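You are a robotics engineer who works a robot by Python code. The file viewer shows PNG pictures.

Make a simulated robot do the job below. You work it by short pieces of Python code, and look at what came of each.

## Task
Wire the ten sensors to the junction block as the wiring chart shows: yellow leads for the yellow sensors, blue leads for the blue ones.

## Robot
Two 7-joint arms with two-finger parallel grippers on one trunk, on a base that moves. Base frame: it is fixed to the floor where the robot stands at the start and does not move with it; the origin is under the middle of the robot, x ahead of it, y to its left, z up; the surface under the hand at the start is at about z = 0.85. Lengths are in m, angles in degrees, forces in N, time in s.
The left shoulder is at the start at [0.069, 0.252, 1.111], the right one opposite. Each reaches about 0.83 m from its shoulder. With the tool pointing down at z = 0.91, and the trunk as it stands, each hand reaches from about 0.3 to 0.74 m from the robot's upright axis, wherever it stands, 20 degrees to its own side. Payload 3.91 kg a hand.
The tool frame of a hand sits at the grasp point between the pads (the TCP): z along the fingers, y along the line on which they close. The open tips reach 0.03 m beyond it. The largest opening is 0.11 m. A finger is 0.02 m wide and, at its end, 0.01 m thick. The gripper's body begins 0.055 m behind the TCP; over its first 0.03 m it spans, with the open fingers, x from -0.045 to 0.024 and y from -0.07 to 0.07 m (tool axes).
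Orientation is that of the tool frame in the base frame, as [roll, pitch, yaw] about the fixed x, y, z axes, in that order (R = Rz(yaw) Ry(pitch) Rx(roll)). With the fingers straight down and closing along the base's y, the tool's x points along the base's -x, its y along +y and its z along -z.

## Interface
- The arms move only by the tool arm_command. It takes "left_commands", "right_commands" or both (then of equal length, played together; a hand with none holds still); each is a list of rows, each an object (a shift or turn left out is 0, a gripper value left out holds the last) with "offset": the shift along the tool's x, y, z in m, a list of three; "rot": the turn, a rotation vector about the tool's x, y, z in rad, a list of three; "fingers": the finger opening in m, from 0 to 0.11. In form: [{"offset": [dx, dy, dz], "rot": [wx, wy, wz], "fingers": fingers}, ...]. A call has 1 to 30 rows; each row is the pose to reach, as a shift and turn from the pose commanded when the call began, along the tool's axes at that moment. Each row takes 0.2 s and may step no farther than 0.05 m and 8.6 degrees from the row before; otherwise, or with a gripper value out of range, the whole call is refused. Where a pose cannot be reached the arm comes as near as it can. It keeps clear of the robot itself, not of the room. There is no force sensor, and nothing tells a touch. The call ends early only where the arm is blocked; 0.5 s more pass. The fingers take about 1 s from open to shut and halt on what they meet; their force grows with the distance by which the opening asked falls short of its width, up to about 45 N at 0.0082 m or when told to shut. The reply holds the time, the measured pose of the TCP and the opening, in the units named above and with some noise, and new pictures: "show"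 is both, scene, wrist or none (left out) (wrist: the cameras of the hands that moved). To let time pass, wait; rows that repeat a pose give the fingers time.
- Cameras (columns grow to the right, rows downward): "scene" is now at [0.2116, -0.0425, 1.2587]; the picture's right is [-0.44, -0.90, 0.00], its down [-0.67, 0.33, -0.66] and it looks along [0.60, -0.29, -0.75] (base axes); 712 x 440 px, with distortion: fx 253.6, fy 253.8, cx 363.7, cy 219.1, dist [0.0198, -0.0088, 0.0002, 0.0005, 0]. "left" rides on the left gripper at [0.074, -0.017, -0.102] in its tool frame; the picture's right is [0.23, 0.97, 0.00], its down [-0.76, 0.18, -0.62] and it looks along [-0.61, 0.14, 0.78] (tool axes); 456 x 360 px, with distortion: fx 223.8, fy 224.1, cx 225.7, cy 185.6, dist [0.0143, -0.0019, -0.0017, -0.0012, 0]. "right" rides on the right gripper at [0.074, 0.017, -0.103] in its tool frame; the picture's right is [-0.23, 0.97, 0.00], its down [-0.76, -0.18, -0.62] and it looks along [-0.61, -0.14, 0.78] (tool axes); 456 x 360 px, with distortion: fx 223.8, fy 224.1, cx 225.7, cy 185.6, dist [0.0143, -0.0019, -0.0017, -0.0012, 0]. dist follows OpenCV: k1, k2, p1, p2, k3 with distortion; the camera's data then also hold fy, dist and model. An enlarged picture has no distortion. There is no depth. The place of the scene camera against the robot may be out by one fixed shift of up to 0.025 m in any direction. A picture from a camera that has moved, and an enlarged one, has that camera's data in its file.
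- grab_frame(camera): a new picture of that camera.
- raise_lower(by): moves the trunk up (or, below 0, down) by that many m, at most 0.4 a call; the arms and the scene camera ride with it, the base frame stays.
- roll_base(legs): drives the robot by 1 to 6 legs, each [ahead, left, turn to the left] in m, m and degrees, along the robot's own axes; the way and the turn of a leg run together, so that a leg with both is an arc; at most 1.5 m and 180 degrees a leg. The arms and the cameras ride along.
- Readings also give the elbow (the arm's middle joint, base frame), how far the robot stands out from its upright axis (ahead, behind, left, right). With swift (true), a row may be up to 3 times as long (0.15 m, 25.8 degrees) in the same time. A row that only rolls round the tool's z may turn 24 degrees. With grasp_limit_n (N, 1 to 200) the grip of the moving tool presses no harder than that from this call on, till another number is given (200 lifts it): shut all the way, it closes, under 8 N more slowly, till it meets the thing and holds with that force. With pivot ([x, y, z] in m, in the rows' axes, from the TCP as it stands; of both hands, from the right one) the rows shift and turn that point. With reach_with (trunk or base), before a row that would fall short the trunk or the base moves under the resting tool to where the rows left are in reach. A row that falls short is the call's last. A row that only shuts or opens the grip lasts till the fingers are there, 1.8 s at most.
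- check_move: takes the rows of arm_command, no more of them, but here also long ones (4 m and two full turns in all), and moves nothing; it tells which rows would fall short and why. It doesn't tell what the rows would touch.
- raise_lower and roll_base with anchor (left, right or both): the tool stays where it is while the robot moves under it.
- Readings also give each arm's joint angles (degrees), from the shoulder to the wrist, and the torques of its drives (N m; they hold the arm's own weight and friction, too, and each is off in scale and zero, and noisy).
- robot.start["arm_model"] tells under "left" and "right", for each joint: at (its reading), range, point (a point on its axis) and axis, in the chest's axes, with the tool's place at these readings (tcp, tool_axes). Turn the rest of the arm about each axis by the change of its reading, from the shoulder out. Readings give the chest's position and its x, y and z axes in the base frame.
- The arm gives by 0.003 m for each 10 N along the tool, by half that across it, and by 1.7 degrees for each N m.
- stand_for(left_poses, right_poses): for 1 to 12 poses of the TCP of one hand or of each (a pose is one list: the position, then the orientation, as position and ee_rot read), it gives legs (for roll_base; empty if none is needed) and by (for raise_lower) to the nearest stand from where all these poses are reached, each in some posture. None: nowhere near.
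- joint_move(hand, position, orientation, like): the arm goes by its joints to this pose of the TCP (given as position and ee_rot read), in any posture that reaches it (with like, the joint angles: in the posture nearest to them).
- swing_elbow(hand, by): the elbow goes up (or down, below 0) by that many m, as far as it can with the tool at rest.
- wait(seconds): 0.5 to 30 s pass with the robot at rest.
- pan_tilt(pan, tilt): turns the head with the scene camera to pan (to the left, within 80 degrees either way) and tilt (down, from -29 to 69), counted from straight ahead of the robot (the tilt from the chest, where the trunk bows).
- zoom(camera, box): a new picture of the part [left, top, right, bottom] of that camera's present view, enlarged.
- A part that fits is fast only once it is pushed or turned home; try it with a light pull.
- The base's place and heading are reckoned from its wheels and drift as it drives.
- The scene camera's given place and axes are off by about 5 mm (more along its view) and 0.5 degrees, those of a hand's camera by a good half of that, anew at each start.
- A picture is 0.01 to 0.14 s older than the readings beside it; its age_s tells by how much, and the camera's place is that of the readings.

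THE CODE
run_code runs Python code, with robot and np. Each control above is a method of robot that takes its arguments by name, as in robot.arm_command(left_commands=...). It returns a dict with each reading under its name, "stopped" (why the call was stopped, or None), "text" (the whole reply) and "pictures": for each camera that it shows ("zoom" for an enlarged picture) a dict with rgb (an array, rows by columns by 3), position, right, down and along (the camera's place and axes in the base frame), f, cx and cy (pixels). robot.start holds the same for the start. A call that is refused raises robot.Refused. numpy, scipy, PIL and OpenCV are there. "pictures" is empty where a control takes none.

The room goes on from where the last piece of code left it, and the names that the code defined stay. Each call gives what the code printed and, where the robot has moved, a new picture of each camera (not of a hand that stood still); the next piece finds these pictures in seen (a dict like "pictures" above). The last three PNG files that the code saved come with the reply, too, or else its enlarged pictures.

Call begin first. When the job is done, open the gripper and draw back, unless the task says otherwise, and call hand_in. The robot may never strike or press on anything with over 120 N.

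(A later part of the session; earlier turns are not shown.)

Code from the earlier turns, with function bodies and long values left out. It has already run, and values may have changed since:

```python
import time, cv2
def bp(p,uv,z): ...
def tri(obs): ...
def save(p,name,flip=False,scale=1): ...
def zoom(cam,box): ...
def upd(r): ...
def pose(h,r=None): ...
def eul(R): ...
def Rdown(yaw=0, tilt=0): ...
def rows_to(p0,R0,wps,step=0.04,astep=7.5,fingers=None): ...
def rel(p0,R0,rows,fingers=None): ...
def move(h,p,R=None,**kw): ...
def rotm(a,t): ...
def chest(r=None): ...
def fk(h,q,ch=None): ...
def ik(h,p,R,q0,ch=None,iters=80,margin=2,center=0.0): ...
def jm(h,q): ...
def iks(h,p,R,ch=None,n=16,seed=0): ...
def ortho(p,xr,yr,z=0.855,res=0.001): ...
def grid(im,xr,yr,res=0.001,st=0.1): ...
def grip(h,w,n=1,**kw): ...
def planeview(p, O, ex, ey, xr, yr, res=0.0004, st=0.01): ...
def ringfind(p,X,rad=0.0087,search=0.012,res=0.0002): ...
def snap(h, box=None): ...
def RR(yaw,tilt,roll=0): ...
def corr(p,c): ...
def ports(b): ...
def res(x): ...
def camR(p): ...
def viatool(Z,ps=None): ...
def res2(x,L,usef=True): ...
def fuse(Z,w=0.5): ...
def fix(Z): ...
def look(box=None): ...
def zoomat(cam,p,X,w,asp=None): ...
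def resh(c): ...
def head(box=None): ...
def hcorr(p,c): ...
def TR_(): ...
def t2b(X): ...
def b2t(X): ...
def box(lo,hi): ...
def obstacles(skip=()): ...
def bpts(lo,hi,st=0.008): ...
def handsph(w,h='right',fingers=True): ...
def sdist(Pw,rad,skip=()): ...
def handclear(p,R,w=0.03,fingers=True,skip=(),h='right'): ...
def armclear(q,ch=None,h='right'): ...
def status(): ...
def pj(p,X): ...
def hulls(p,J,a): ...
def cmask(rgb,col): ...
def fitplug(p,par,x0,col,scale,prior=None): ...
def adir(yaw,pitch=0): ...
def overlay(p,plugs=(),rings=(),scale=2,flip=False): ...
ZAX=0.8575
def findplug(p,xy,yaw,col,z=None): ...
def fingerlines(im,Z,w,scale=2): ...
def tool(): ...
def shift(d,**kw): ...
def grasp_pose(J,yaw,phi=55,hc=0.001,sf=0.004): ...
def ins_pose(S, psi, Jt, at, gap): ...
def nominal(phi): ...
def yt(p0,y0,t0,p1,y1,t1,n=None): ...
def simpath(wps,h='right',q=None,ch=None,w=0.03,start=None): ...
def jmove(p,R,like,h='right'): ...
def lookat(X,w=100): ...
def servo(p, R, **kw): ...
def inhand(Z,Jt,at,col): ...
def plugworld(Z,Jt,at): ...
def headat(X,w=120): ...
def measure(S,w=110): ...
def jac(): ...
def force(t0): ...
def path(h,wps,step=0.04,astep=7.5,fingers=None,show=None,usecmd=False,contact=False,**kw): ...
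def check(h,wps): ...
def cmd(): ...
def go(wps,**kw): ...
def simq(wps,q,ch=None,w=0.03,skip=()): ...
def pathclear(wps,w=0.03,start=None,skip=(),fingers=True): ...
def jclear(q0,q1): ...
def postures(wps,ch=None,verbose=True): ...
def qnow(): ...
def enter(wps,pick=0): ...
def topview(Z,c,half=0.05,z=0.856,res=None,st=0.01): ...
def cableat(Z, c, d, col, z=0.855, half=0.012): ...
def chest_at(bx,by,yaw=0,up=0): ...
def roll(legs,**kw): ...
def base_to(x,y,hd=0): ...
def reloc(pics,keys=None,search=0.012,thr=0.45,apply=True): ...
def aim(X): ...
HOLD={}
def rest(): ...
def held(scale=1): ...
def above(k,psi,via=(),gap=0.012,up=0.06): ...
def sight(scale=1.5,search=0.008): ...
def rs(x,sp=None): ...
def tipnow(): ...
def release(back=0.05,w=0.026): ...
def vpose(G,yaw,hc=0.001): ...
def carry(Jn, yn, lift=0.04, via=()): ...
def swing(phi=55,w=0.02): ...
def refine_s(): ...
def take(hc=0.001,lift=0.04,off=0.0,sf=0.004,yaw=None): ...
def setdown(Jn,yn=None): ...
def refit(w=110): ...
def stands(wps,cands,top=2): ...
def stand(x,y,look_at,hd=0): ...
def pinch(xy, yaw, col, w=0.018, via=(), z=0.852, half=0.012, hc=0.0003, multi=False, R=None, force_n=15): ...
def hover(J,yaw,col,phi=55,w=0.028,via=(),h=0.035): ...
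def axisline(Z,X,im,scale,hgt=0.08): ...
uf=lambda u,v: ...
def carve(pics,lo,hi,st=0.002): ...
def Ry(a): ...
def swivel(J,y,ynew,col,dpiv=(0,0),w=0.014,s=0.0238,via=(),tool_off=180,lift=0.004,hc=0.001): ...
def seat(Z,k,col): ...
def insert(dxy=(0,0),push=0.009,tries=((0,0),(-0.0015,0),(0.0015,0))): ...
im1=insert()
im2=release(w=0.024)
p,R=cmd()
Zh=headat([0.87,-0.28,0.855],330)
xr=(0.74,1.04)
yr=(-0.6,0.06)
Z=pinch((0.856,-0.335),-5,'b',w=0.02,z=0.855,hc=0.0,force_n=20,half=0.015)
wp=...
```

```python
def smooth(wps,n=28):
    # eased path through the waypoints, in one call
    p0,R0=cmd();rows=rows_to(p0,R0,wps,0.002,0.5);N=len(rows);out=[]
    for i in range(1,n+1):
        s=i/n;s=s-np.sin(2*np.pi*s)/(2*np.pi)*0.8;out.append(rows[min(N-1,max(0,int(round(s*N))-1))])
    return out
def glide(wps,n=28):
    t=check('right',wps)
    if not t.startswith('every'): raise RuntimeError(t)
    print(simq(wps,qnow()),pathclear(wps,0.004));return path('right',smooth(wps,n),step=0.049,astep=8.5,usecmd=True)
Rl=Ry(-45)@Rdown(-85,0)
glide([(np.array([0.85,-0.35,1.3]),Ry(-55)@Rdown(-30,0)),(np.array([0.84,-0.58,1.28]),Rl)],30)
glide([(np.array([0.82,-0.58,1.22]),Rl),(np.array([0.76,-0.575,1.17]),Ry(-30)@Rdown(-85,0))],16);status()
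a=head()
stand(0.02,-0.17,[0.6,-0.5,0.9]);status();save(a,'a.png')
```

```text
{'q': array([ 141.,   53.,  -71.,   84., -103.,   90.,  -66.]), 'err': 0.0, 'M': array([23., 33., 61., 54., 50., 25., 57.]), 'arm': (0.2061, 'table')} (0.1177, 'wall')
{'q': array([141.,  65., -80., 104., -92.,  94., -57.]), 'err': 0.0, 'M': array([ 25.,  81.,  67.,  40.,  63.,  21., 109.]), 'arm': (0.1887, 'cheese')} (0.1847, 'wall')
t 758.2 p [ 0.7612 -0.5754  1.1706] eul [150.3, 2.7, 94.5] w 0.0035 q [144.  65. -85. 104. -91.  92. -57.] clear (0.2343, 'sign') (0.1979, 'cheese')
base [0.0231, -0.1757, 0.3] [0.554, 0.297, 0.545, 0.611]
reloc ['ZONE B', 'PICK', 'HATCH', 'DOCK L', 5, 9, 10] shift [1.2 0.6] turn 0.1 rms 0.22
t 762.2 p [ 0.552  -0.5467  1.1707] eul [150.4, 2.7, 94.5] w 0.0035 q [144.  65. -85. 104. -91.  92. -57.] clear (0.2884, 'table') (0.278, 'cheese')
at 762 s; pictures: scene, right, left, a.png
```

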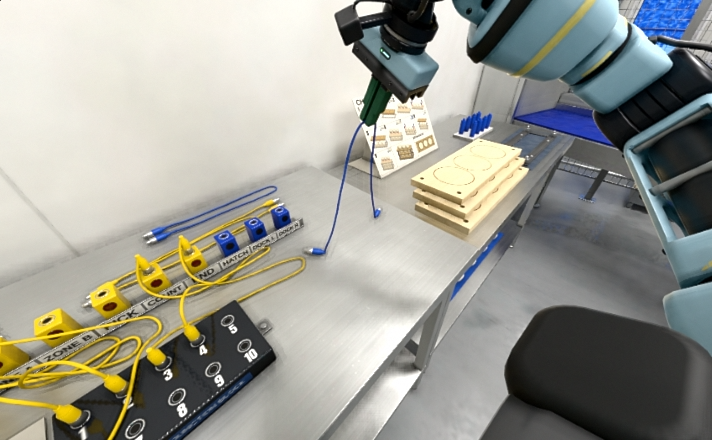

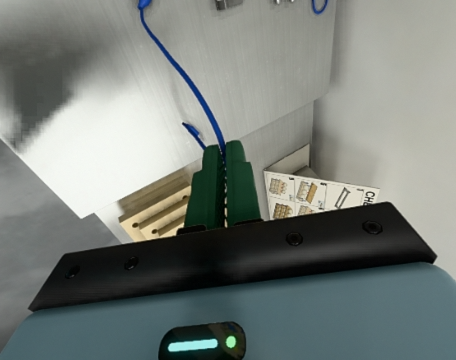

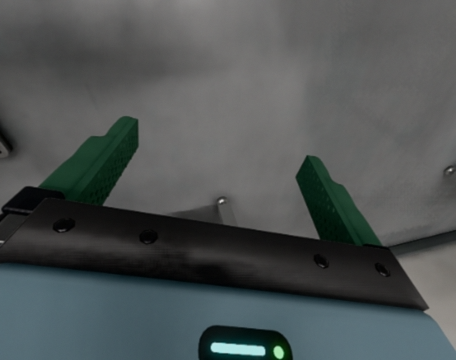

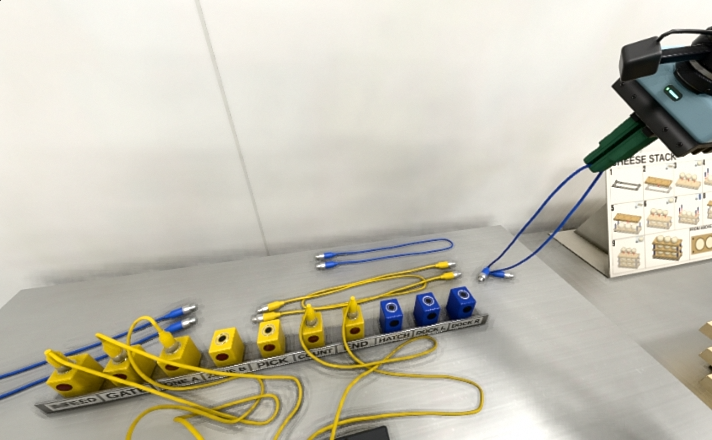

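```python
glide([(np.array([0.47,-0.49,1.1]),Rdown(-100,0)),(np.array([0.41,-0.43,0.97]),Rdown(-105,0)),(np.array([0.385,-0.39,0.886]),Rdown(-105,0))],22)
grip('right',0.02,grasp_limit_n=200);shift([0,0,0.08],step=0.02)
go([(np.array([0.6,-0.54,1.06]),Rdown(-170,-20))],fingers=0.1);rest();status()
Z=look([40,0,420,230]);save(topview(Z,(0.63,-0.53),0.13,st=0.02),'a.png')
```

```text
{'q': array([ 120.,   56., -102.,  135.,  -96.,   82.,    5.]), 'err': 0.0, 'M': array([ 26.,  79.,  45.,   9.,  68.,   9., 122.]), 'arm': (0.176, 'table')} (0.006, 'table')
t 772.5 p [ 0.6001 -0.5418  1.0598] eul [179.7, -19.8, 10.1] w 0.0997 q [133.  61. -90.  95. -90.  84.  24.] clear (0.1779, 'table') (0.2363, 'cheese')
at 772 s; pictures: scene, right, a.png
```

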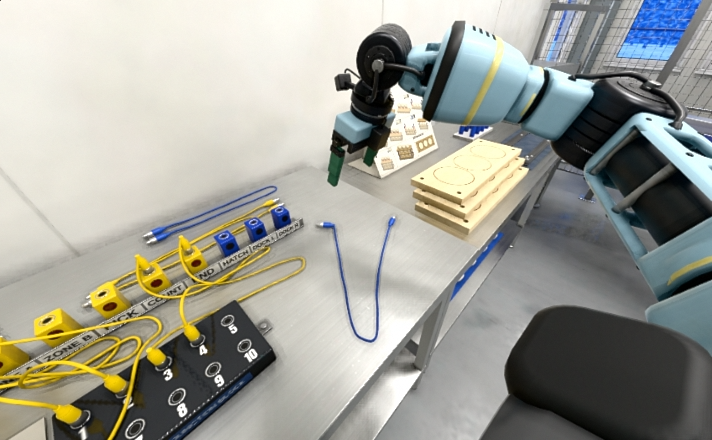

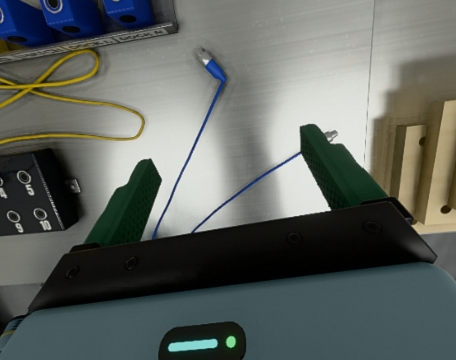

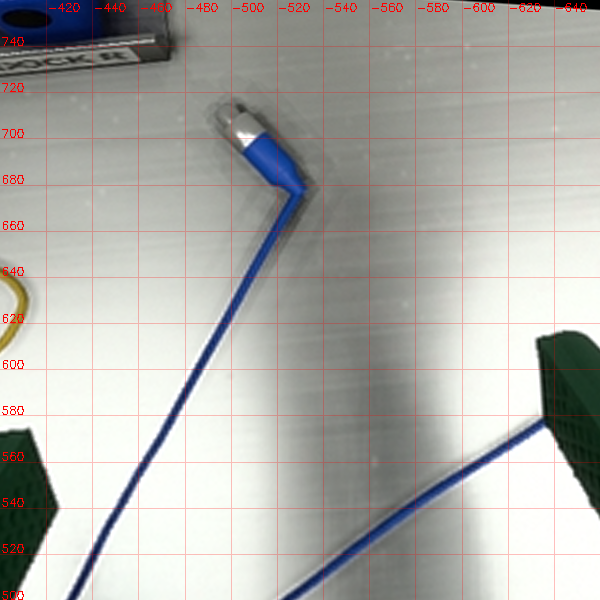

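```python
fb=findplug(Z,(0.699,-0.511),45,'b');print(fb);Jb_t=b2t(fb[0]);yb=fb[1]
Zh=headat([0.6,-0.67,0.857],90);P0=bp(head(),(392,220),0.8575);print(P0)
J,y,sc=findplug(Zh,P0[:2],-55,'b');print(J,y,sc)
pg,Rg=grasp_pose(J,y,50)
w=[(np.array([0.56,-0.54,1.1]),Rdown(y+180,-15)),(pg+[0,0,0.09],Rg),(pg,Rg),(pg+[0,0,0.08],Rg)]+yt(pg+[0,0,0.08],y+180,-50,[0.55,-0.3,1.03],20,40)
enter(w)
im=hover(J,y,'b',phi=50,w=0.026);save(im,'a.png');status()
```

```text
(array([ 0.6976, -0.5108,  0.8575]), 41.722663007075134, np.float64(0.67))
[ 0.5926 -0.66    0.8575]
[ 0.5932 -0.662   0.8575] -60.87349290831126 0.8
[ 146.   53. -100.   94.   92. -103.  -81.] -> [126.  45. -89. 123.  63. -73.  63.] 0.0 [26. 68. 35. 21. 66. 10. 92.] (0.1001, 'table') 20
[ 146.   53. -101.   94.  -88.  103.   99.] -> [ 166.   35. -145.  103.  -50.   49.  170.] 0.0129 [ 4. 58.  2. 37. 23. 12.  2.] (0.1001, 'table') -25
joint path ((0.1776, 'table'), (0.2363, 'cheese'))
[ 142.   54.  -95.   94.   90. -106.  -81.]
{'q': array([ 118.,   59., -110.,  103.,   37.,  -89.,  -65.]), 'err': 0.0, 'M': array([29., 79., 37., 37., 81., 12., 92.]), 'arm': (0.1001, 'table')} (0.036, 'table') (0.0811, 'cheese')
plug [ 0.5931 -0.6632  0.8575] -61.0 0.54 w 0.0265
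t 781.0 p [ 0.5808 -0.6398  0.914 ] eul [-179.9, -49.9, -61.0] w 0.0265 q [ 125.   60. -114.  105.   41.  -90.  -66.] clear (0.037, 'table') (0.1371, 'table')
at 781 s; pictures: scene, right, a.png
```

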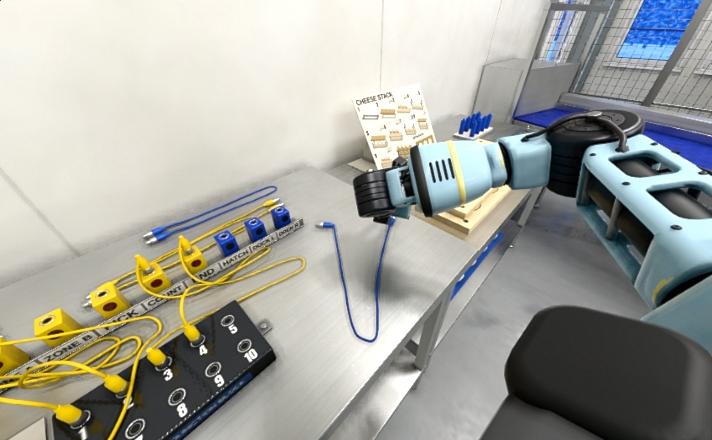

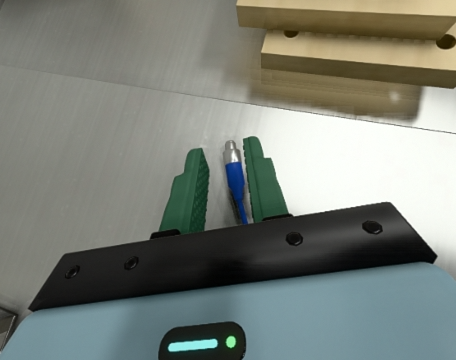

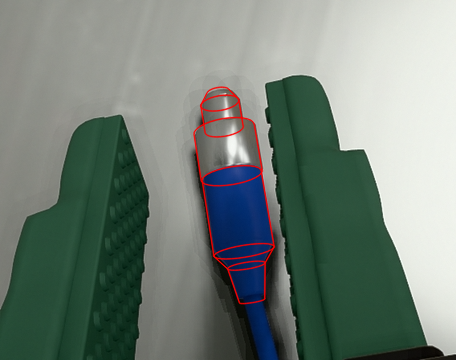

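```python
im2=take();save(im2,'a.png');status()
p,R=cmd()
wp=[(p+[-0.01,0.02,0.07],R)]+yt(p+[-0.01,0.02,0.07],HOLD['yaw']+180,-50,[0.56,-0.36,1.03],25,40)
im=above(5,20,via=wp);save(im,'b.png')
```

```text
pre-grip [ 0.9  0.4 32.6] [0.644 0.019 0.765] 0.49 dz -0.1
width 0.0131
ds -0.0 finger corner at s 3.9
t 784.1 p [ 0.5812 -0.6414  0.9164] eul [-180.0, -49.8, -61.1] w 0.0131 q [ 126.   60. -114.  105.   42.  -90.  -66.] clear (0.0394, 'table') (0.14, 'table')
{'q': array([113.,  33., -96., 121.,  43., -72.,  76.]), 'err': 0.0, 'M': array([37., 56., 36., 21., 64.,  9., 96.]), 'arm': (0.1292, 'block')} (0.0209, 'plug4') (0.016, 'plug4')
t 791.9 p [ 0.5397 -0.2368  0.9463] eul [-179.9, 39.9, -159.5] w 0.0131 q [115.  34. -92. 121.  48. -74.  74.] clear (0.0217, 'plug4') (0.1604, 'block')
ring [-0.9 -0.3  0. ] 0.73 tip-ring mm [ 0.9  0.  11.5] tilt [-0.1 -0.1]
at 792 s; pictures: scene, right, a.png, b.png
```

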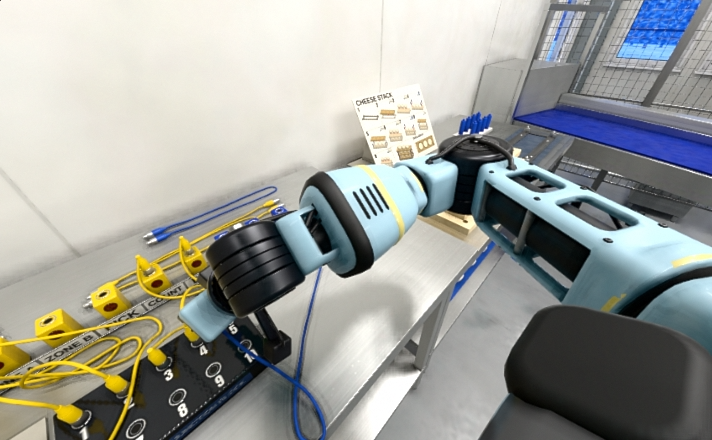

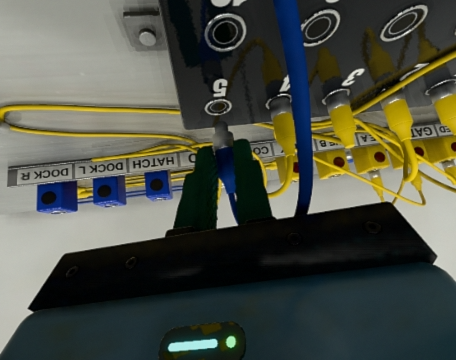

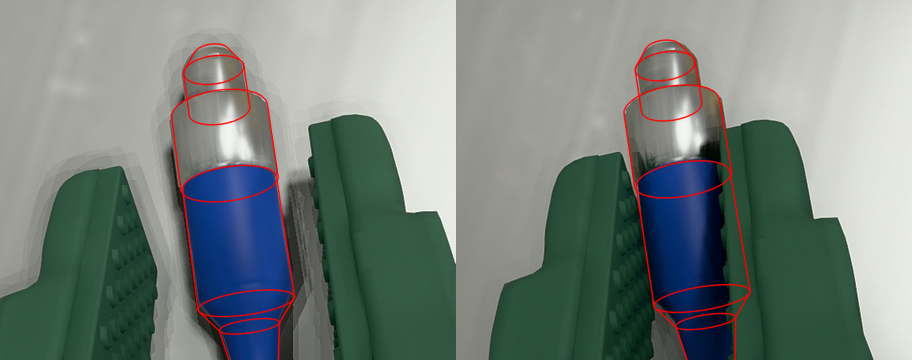

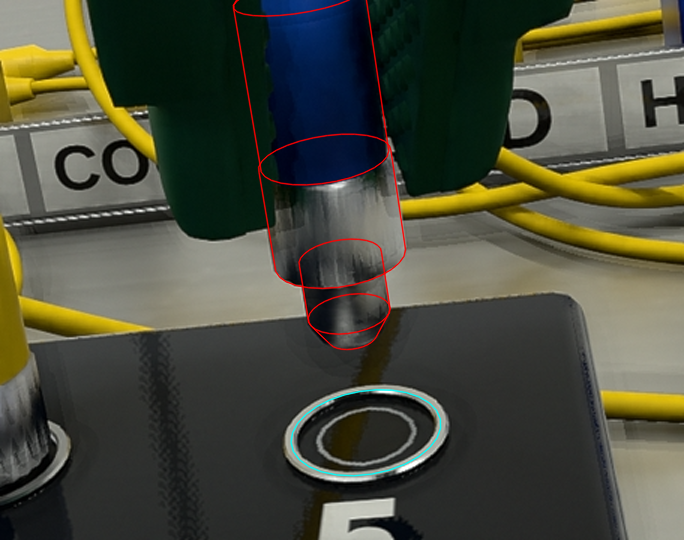

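```python
im1=insert();im2=release(w=0.024);status();save(np.hstack([im1,im2]),'a.png')
p,R=cmd()
go([(p+[0,0,0.08],R)]);a=look()
go([(np.array([0.6,-0.5,1.08]),Rdown(100,0))],fingers=0.1);aim([0.55,-0.35,0.87]);status()
Z=look([40,0,420,230]);Zh=headat([0.68,-0.5,0.857],130);save(np.hstack([a['rgb'],topview(Zh,(0.68,-0.5),0.072,st=0.02,res=0.0004)[:360,:360]]),'b.png')
```

```text
sightings [[0.5, -0.4], [0.0, 0.1], [0.2, 0.4], [-0.8, -0.1]]
[('in', [1.2, -0.1, -4.7], [1.0, 0.4, 5.0]), ('push', [1.0, 0.1, -10.6], [1.1, -0.6, 16.6]), ('pull', [1.1, 0.2, -10.8], [2.6, 2.9, -6.3]), ('again', [0.3, 0.2, -9.9], [2.7, 2.2, 11.6])]
seated and fast: True
t 805.5 p [ 0.5094 -0.2461  0.9601] eul [-179.7, 39.9, -159.9] w 0.0244 q [116.  36. -91. 128.  49. -79.  77.] clear (0.0219, 'plug5') (0.1832, 'block')
t 811.1 p [ 0.599  -0.4996  1.0797] eul [179.9, 0.1, -80.0] w 0.0996 q [ 132.   46.  -86.   78.   97. -106.  -66.] clear (0.1633, 'DOCK R') (0.2389, 'cheese')
at 811 s; pictures: scene, right, a.png, b.png
```

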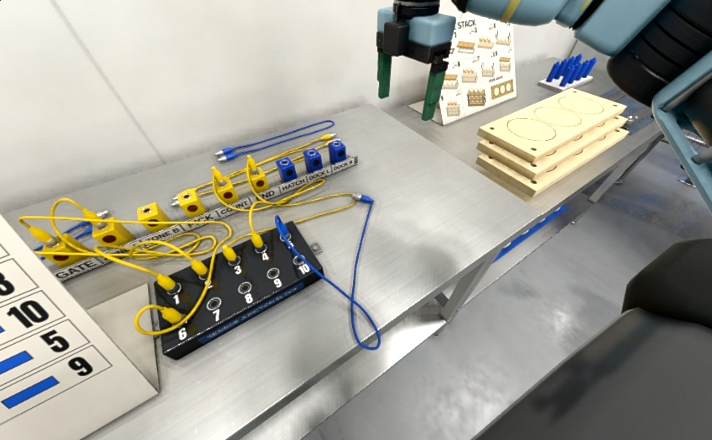

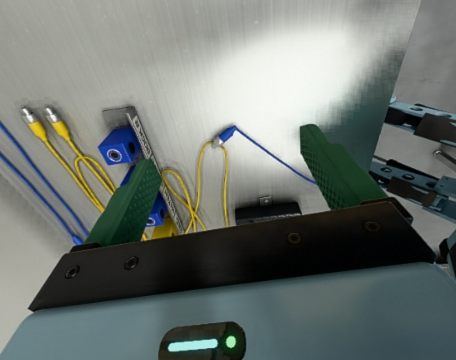

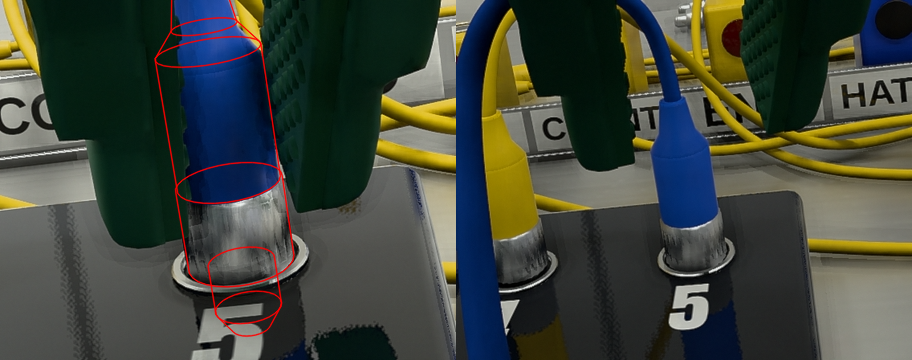

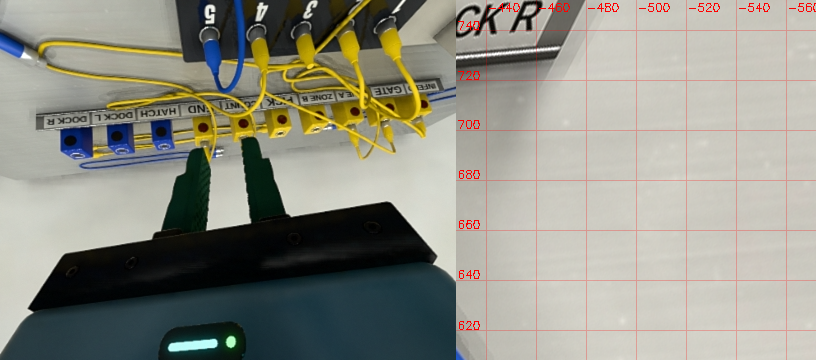

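```python
def blobs(Z,c,half,col,res=0.0005):
    xr=(c[0]-half,c[0]+half);yr=(c[1]-half,c[1]+half);im=ortho(Z,xr,yr,z=ZAX,res=res)
    m=(cmask(im,col)[0]>0.5).astype(np.uint8);k=int(0.0115/res)|1
    o=cv2.morphologyEx(m,cv2.MORPH_OPEN,cv2.getStructuringElement(cv2.MORPH_ELLIPSE,(k,k)))
    n,L,st,ce=cv2.connectedComponentsWithStats(o);return [np.array([xr[1]-v*res,yr[1]-u*res,ZAX]) for (u,v),s in zip(ce[1:],st[1:]) if s[4]*res*res>0.00015]
def locate(Z,c,col):
    m,g=cmask(Z['rgb'],col);best=None
    out=[findplug(Z,(np.array(c)+0.0105*adir(y))[:2],y,col) for y in range(-180,180,45)]
    out.sort(key=lambda f:-f[2]);J,y,sc=out[0];return J,(y+180)%360-180,sc
B=blobs(Z,(0.6,-0.43),0.06,'b');print(B)
Z2=lookat(B[0],110);J,y,sc=locate(Z2,B[0],'b');print(J,y,sc)
save(np.hstack([overlay(Z2,[(J,adir(y))],scale=1),topview(Z2,J,0.045,res=0.00025)[:360,:360]]),'a.png')
pg,Rg=grasp_pose(J,y,55)
w=[(pg+[0,0,0.2],Rdown(y+180,-15)),(pg+[0,0,0.09],Rg),(pg,Rg),(pg+[0,0,0.08],Rg)]+yt(pg+[0,0,0.08],y+180,-55,[0.6,-0.45,1.05],40,35)
stands(w,[(0.02,-0.17),(0.05,-0.3)],top=2)
```

```text
[array([ 0.6014, -0.4224,  0.8575])]
[ 0.6091 -0.4152  0.8575] 39.51666103074683 0.86
(0.02, -0.17) [([134, 49, -86, 92, -81, 90, 6], [168, 51, -142, 102, -57, 41, 170], 0.003, [2, 65, 5, 25, 42, 16, 2], 0.0854, -5)]
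(0.05, -0.3) [([132, 35, -82, 98, 97, -90, -155], [128, 48, -85, 112, 85, -67, 26], 0.0, [40, 52, 56, 19, 59, 17, 20], 0.0693, 12), ([135, 36, -86, 98, -81, 87, 24], [168, 30, -145, 104, -43, 31, 170], 0.0238, [2, 52, 2, 19, 17, 16, 2], 0.0663, -46)]
at 811 s; pictures: a.png
```

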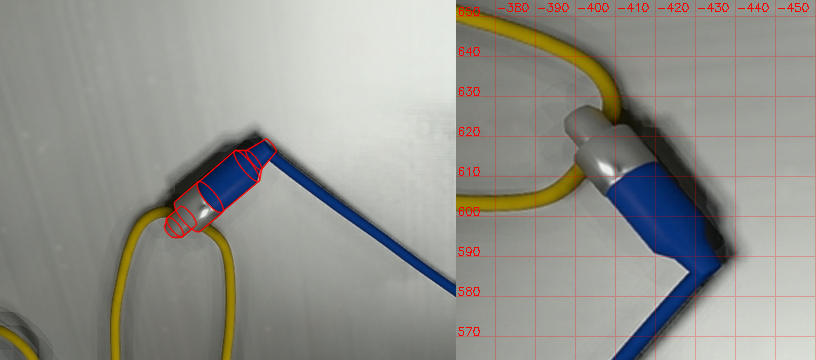

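```python
Jt_=b2t(J)
go([(np.array([0.56,-0.36,1.08]),Rdown(170,-30))])
stand(0.04,-0.31,[0.6,-0.35,0.87])
im=hover(t2b(Jt_),y,'b',phi=55,w=0.024)
im2=take(lift=0.02)
setdown(HOLD['J'][:2]+[-0.025,-0.03]);grip('right',0.022);HOLD['w']=0.022;im3=refit()
im4=take();save(np.hstack([im2[:,456:],im4]),'a.png');status()
```

```text
base [0.0374, -0.3044, 0.1] [0.57, 0.297, 0.545, 0.517]
reloc ['ZONE B', 'PICK', 'HATCH', 'DOCK L', 'DOCK R', 7, 8, 9, 10] shift [-1.7  0.6] turn -0.07 rms 0.38
{'q': array([ 102.,   51.,  -96.,  117.,   29.,  -36., -125.]), 'err': 0.0, 'M': array([38., 68., 51., 20., 93., 30., 41.]), 'arm': (0.0759, 'cheese')} (0.036, 'table') (0.1006, 'label')
plug [ 0.6082 -0.4145  0.8575] 39.1 0.52 w 0.024
pre-grip [-0.9  0.4 32.2] [0.575 0.007 0.818] 0.53 dz 0.4
width 0.0131
ds 0.4 finger corner at s 4.1
plug [ 0.5824 -0.4448  0.8575] 35.5 0.51 corner at s 3.8
pre-grip [-1.   0.4 32.4] [ 0.575 -0.009  0.818] 0.51 dz 0.6
width 0.0131
ds -0.0 finger corner at s 4.3
t 830.4 p [ 0.5595 -0.4602  0.9167] eul [179.8, -54.9, 35.8] w 0.0131 q [ 104.   58.  -92.  127.   32.  -42. -124.] clear (0.0412, 'table') (0.1, 'cheese')
at 830 s; pictures: scene, right, left, a.png
```

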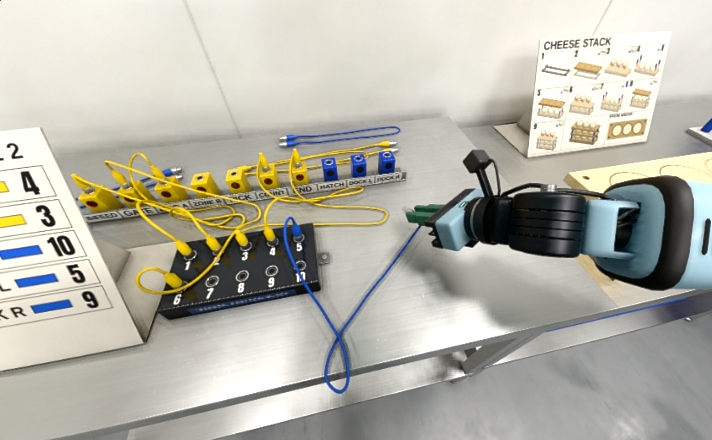

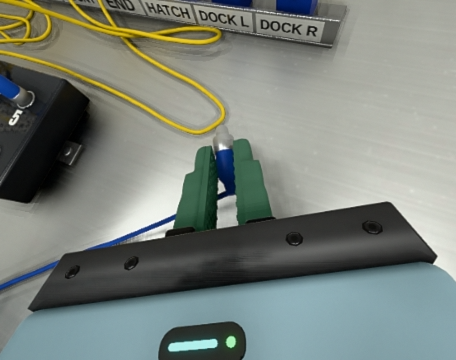

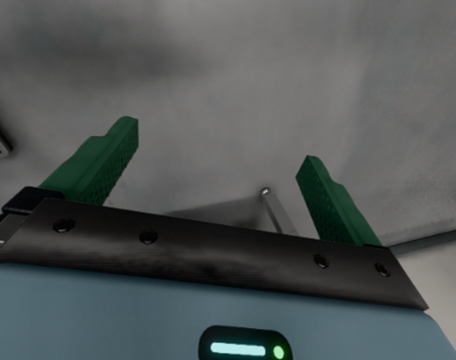

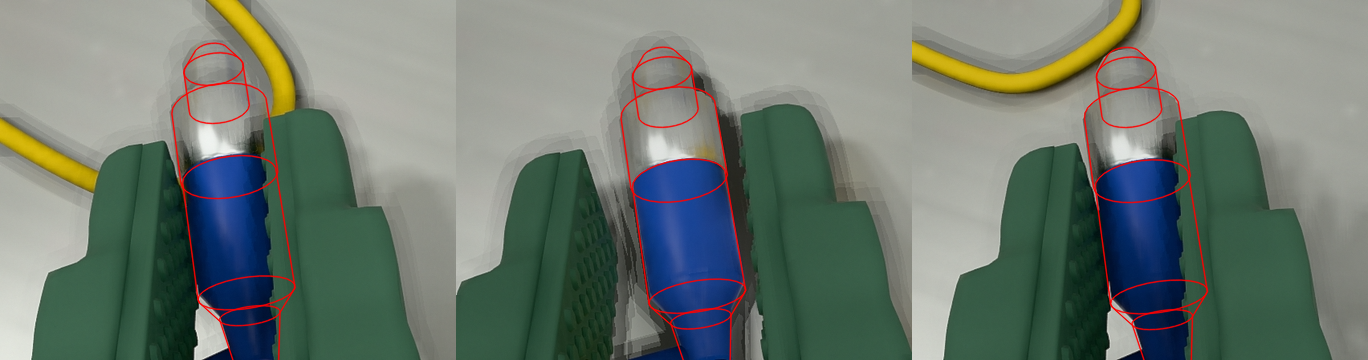

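```python
p,R=cmd()
wp=[(p+[0,0,0.07],R)]+yt(p+[0,0,0.07],HOLD['yaw']+180,-55,[0.62,-0.55,1.2],60,35)
print(simq(wp,qnow()),pathclear(wp,0.014));go(wp,step=0.03)
stand(0.14,-0.25,[0.62,-0.35,0.95]);status()
wp=[(np.array([0.78,-0.52,1.26]),Rdown(60,35))];go(wp,step=0.02);rest()
```

```text
{'q': array([140.,  49., -83.,  82., 115., -83., -20.]), 'err': 0.0, 'M': array([28., 57., 54., 14., 45., 13., 44.]), 'arm': (0.119, 'cheese')} (0.0583, 'table')
base [0.1401, -0.2536, 0.3] [0.622, 0.296, 0.545, 0.553]
reloc ['ZONE B', 'PICK', 'HATCH', 'DOCK L', 'DOCK R', 10] shift [-0.1  0.3] turn 0.03 rms 0.26
t 839.5 p [ 0.7206 -0.4937  1.2013] eul [-179.7, 35.1, -119.8] w 0.0131 q [139.  49. -80.  83. 114. -84. -19.] clear (0.2612, 'DOCK R') (0.2151, 'cheese')
at 842 s; pictures: scene, right, left, 1595_zoom.png
```

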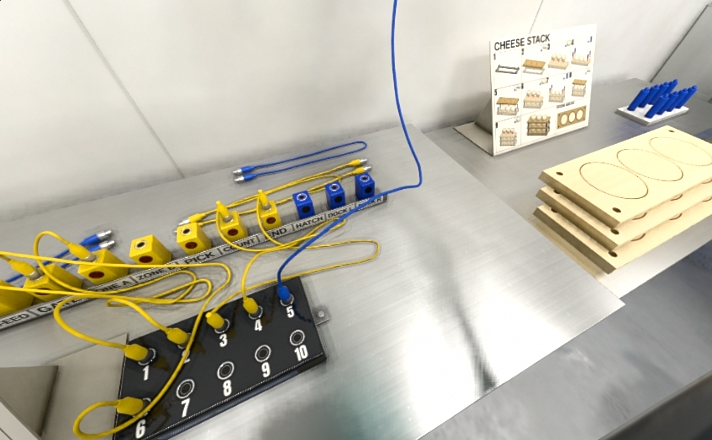

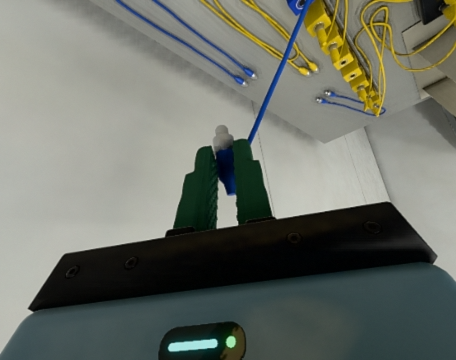

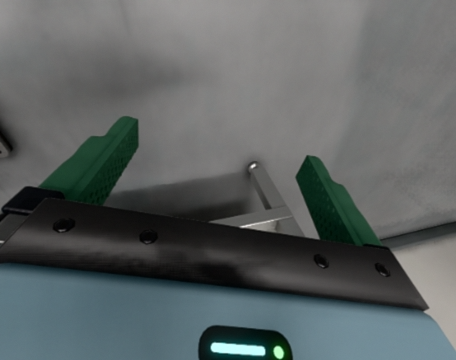

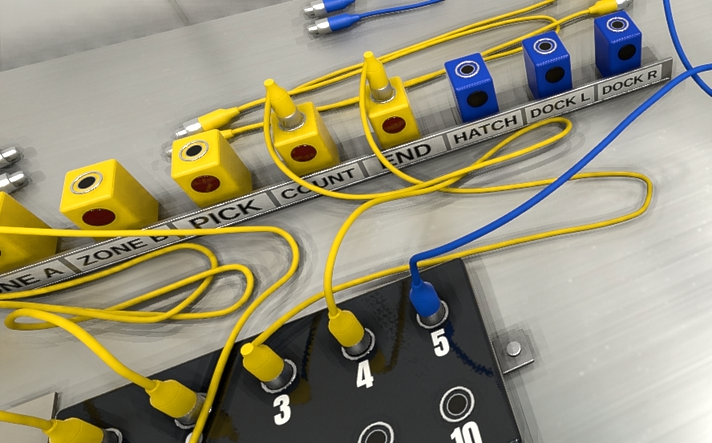

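```python
im=above('DOCK L',35,via=[(np.array([0.68,-0.45,1.15]),Rdown(50,35)),(np.array([0.66,-0.39,1.03]),Rdown(35,35))],up=0.03);save(im,'a.png')
```

```text
{'q': array([114.,  40., -89., 104.,  68., -59.,  35.]), 'err': 0.0, 'M': array([ 29.,  63.,  58.,  24.,  52.,  25., 131.]), 'arm': (0.1159, 'cheese')} (0.0297, 'DOCK L') (0.0267, 'DOCK R')
t 848.7 p [ 0.7331 -0.3678  0.9739] eul [-179.7, 35.3, -144.8] w 0.0131 q [125.  40. -97. 104.  75. -56.  36.] clear (0.0306, 'DOCK L') (0.1589, 'cheese')
ring [-0.1 -0.   0. ] 0.77 tip-ring mm [-0.5  0.6 13. ] tilt [ 0.2 -0.1]
at 849 s; pictures: scene, right, a.png
```

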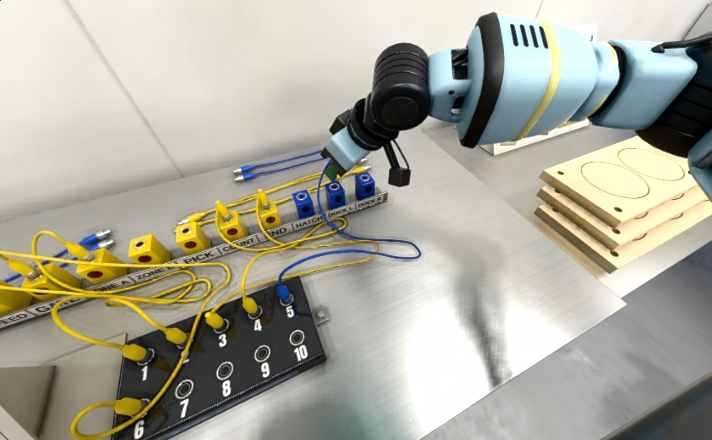

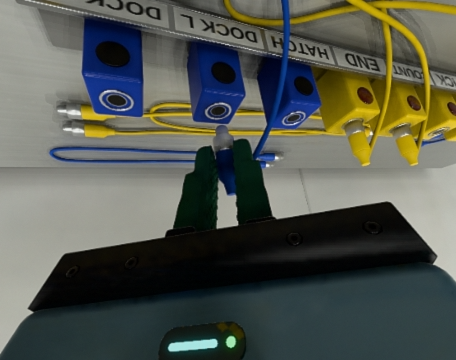

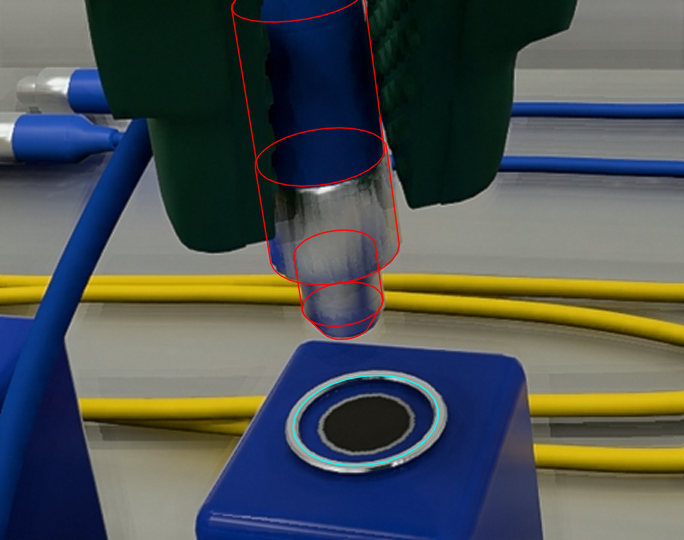

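```python
im1=insert();im2=release(w=0.024);status();save(np.hstack([im1,im2]),'a.png')
p,R=cmd()
go([(p+[0,0,0.08],R),(np.array([0.72,-0.3,1.12]),Rdown(10,10))],fingers=0.06)
stand(0.21,-0.05,[0.78,-0.2,0.87]);status()
go([(np.array([0.835,-0.13,0.98]),Rdown(0,0))]);rest();status()
Z=lookat([0.818,-0.13,0.855],200);save(topview(Z,(0.818,-0.125),0.06,z=0.854,res=0.0002),'b.png')
```

```text
sightings [[-0.1, 0.0], [1.2, 0.8], [-1.2, -0.8], [0.2, -0.0]]
[('in', [-0.5, 0.3, -5.0], [-0.6, -0.1, 7.1]), ('push', [-0.7, -0.0, -10.7], [-2.4, -1.3, 17.5]), ('pull', [0.2, -0.3, -11.0], [-0.9, -0.1, -4.5]), ('again', [0.3, 0.2, -11.1], [-0.8, -1.1, 11.9])]
seated and fast: True
t 862.4 p [ 0.7107 -0.3858  0.9891] eul [179.9, 35.0, -144.9] w 0.0241 q [126.  45. -96. 110.  75. -58.  36.] clear (0.0219, 'plugDOCK L') (0.1596, 'cheese')
base [0.21, -0.0526, 0.5] [0.615, 0.297, 0.545, 0.374]
reloc ['ZONE B', 'PICK', 'HATCH', 10] shift [1.2 1.1] turn 0.05 rms 0.24
t 868.3 p [ 0.7882 -0.0947  1.1196] eul [-180.0, 10.0, -169.8] w 0.0602 q [141.  14. -93.  73. 103. -92.  50.] clear (0.1425, 'plugCOUNT') (0.2008, 'wall')
t 870.7 p [ 0.8356 -0.1311  0.982 ] eul [179.9, 0.2, -179.9] w 0.0602 q [128.  13. -99.  61. 102. -88.  48.] clear (0.0806, 'COUNT') (0.1264, 'wall')
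at 871 s; pictures: scene, right, left, a.png, b.png
```

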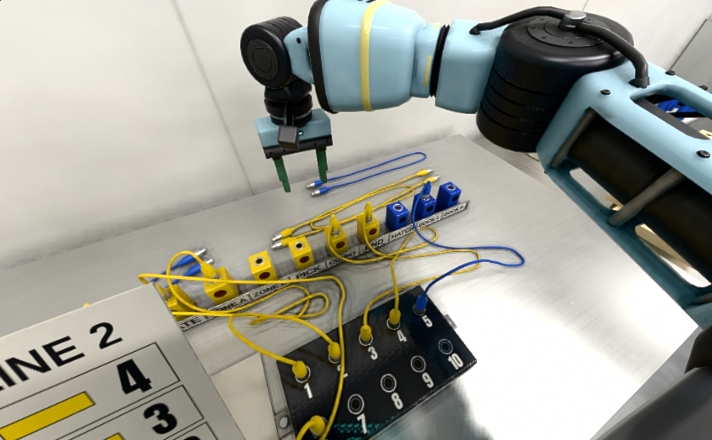

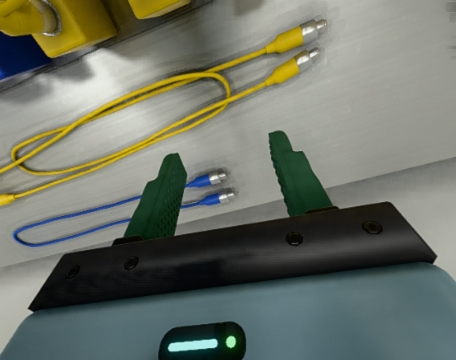

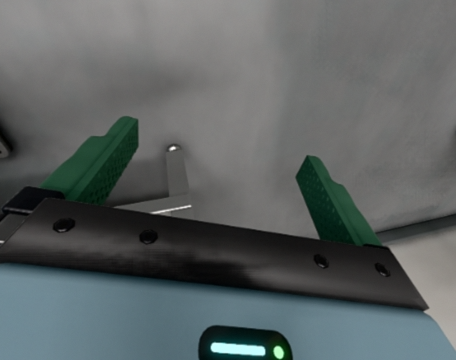

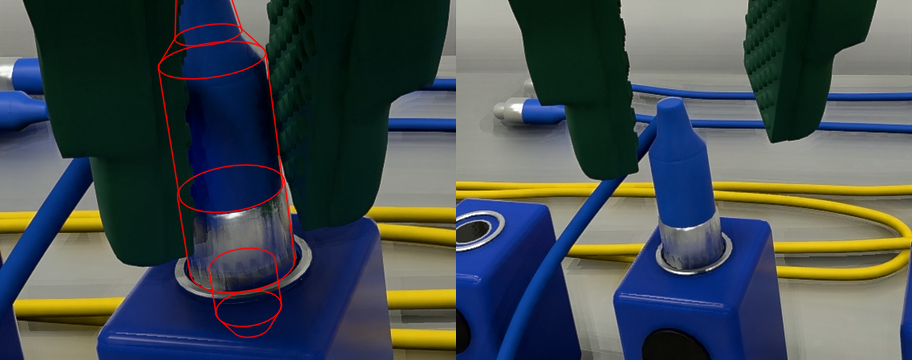

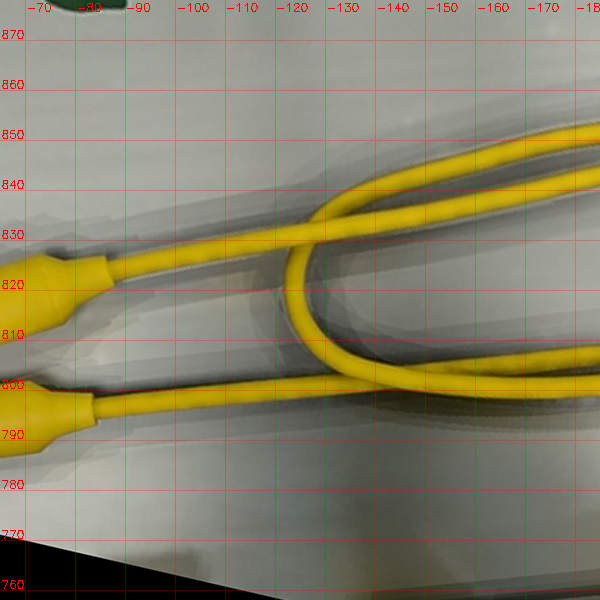

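```python
Z=pinch((0.8175,-0.1245),5,'y',w=0.016,z=0.854,hc=0.0,force_n=20,half=0.01);status()
p,R=cmd()
go([(p+[0.005,-0.0,0.06],R),(p+[0.02,-0.03,0.17],Rdown(5,15))],step=0.012);rest()
save(headat([0.84,-0.22,0.9],260),'a.png',scale=1.3)
```

```text
{'q': array([ 119.,   14., -101.,   66.,   95.,  -81.,   48.]), 'err': 0.0, 'M': array([ 42.,  37.,  46.,  64.,  63.,  27., 124.]), 'arm': (0.0689, 'plugEND')} (0.042, 'table') (0.0332, 'plugCOUNT')
[(array([ 0.8174, -0.1235,  0.854 ]), np.float64(4.2))]
width 0.0035
t 876.5 p [ 0.8169 -0.1244  0.8821] eul [-179.9, 0.3, -175.0] w 0.0035 q [ 120.   14. -102.   67.   96.  -80.   48.] clear (0.002, 'table') (0.0711, 'plugEND')
at 881 s; pictures: scene, right, a.png
```

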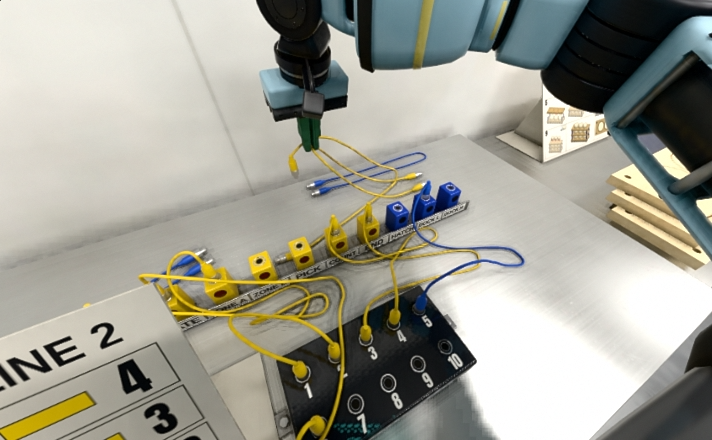

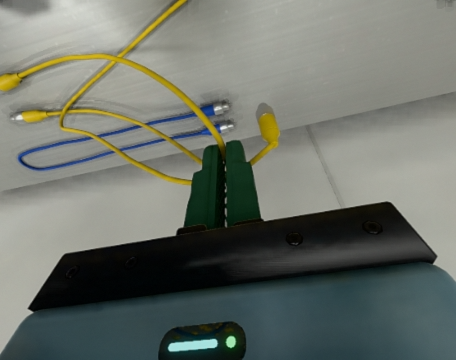

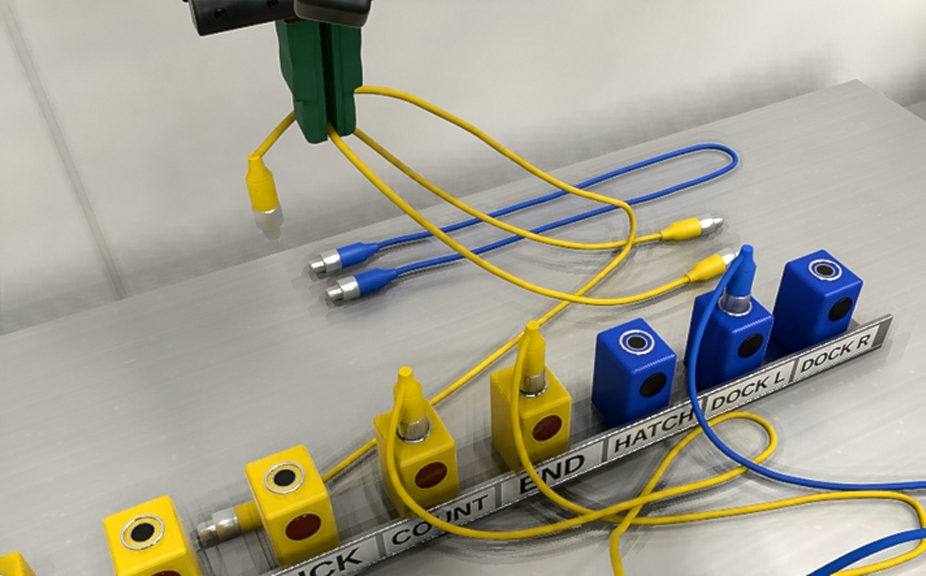

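```python
wp=[(np.array([0.84,-0.2,1.07]),Rdown(-40,-10)),(np.array([0.84,-0.24,1.1]),Rdown(-85,-55))]
print(simq(wp,qnow()),pathclear(wp,0.004),check('right',wp));go(wp,step=0.012,astep=5);upd(robot.wait(seconds=1));status()
save(headat([0.84,-0.27,0.96],280),'a.png',scale=1.3)
```

```text
{'q': array([119.,  37., -74.,  58., 134., -85., 111.]), 'err': 0.0, 'M': array([35., 40., 50., 45., 30., 14., 61.]), 'arm': (0.0978, 'wall')} (0.0954, 'wall') every row is in reach
t 887.2 p [ 0.8417 -0.2406  1.1004] eul [179.8, -55.2, 95.1] w 0.0035 q [122.  37. -80.  58. 139. -84. 109.] clear (0.1174, 'wall') (0.1304, 'wall')
at 887 s; pictures: scene, right, a.png
```

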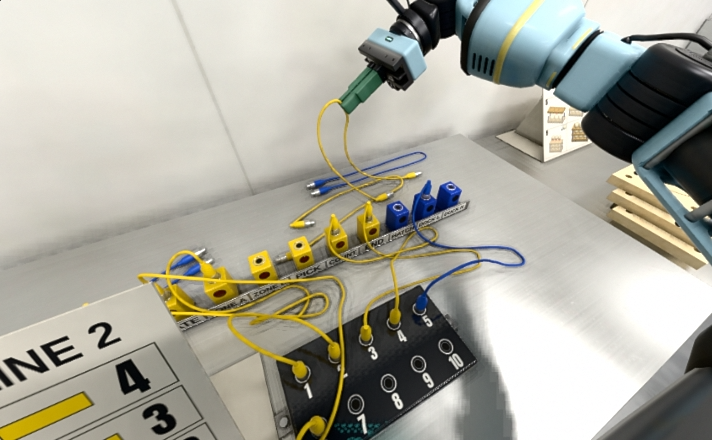

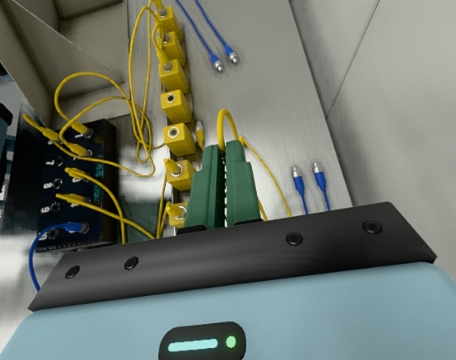

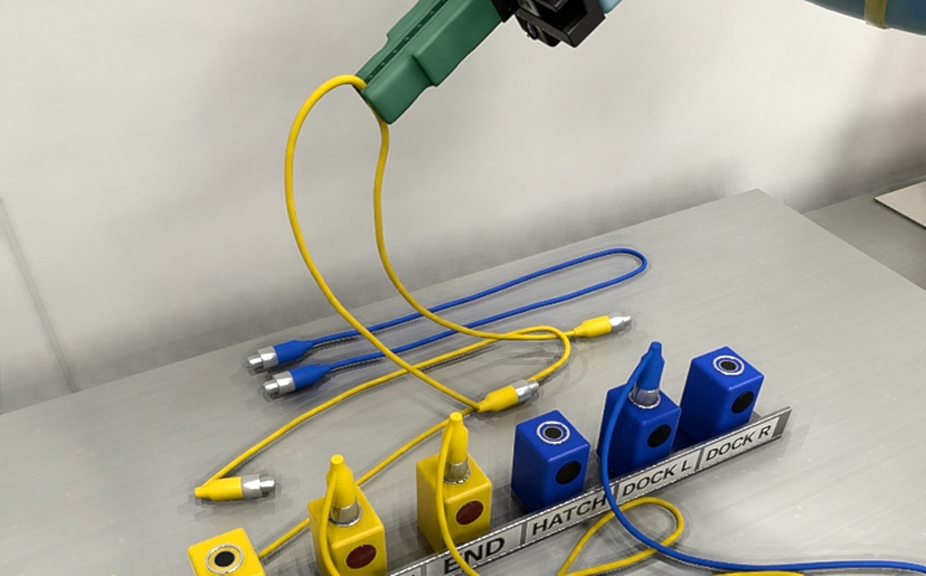

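```python
glide([(np.array([0.85,-0.36,1.17]),Ry(-20)@Rdown(-85,-30)),(np.array([0.86,-0.42,1.29]),Ry(-45)@Rdown(-85,0))],30);upd(robot.wait(seconds=1));status()
save(headat([0.85,-0.33,0.92],240),'a.png',scale=1.2)
```

```text
{'q': array([148.,  47., -82.,  72.,  81., -84., 110.]), 'err': 0.0, 'M': array([22., 62., 65., 57., 32., 26., 62.]), 'arm': (0.1435, 'wall')} (0.1206, 'wall')
t 895.1 p [ 0.8608 -0.4198  1.2895] eul [135.1, 3.3, 93.7] w 0.0035 q [152.  48. -90.  72.  86. -80. 110.] clear (0.146, 'wall') (0.2078, 'table')
at 895 s; pictures: scene, right, a.png
```

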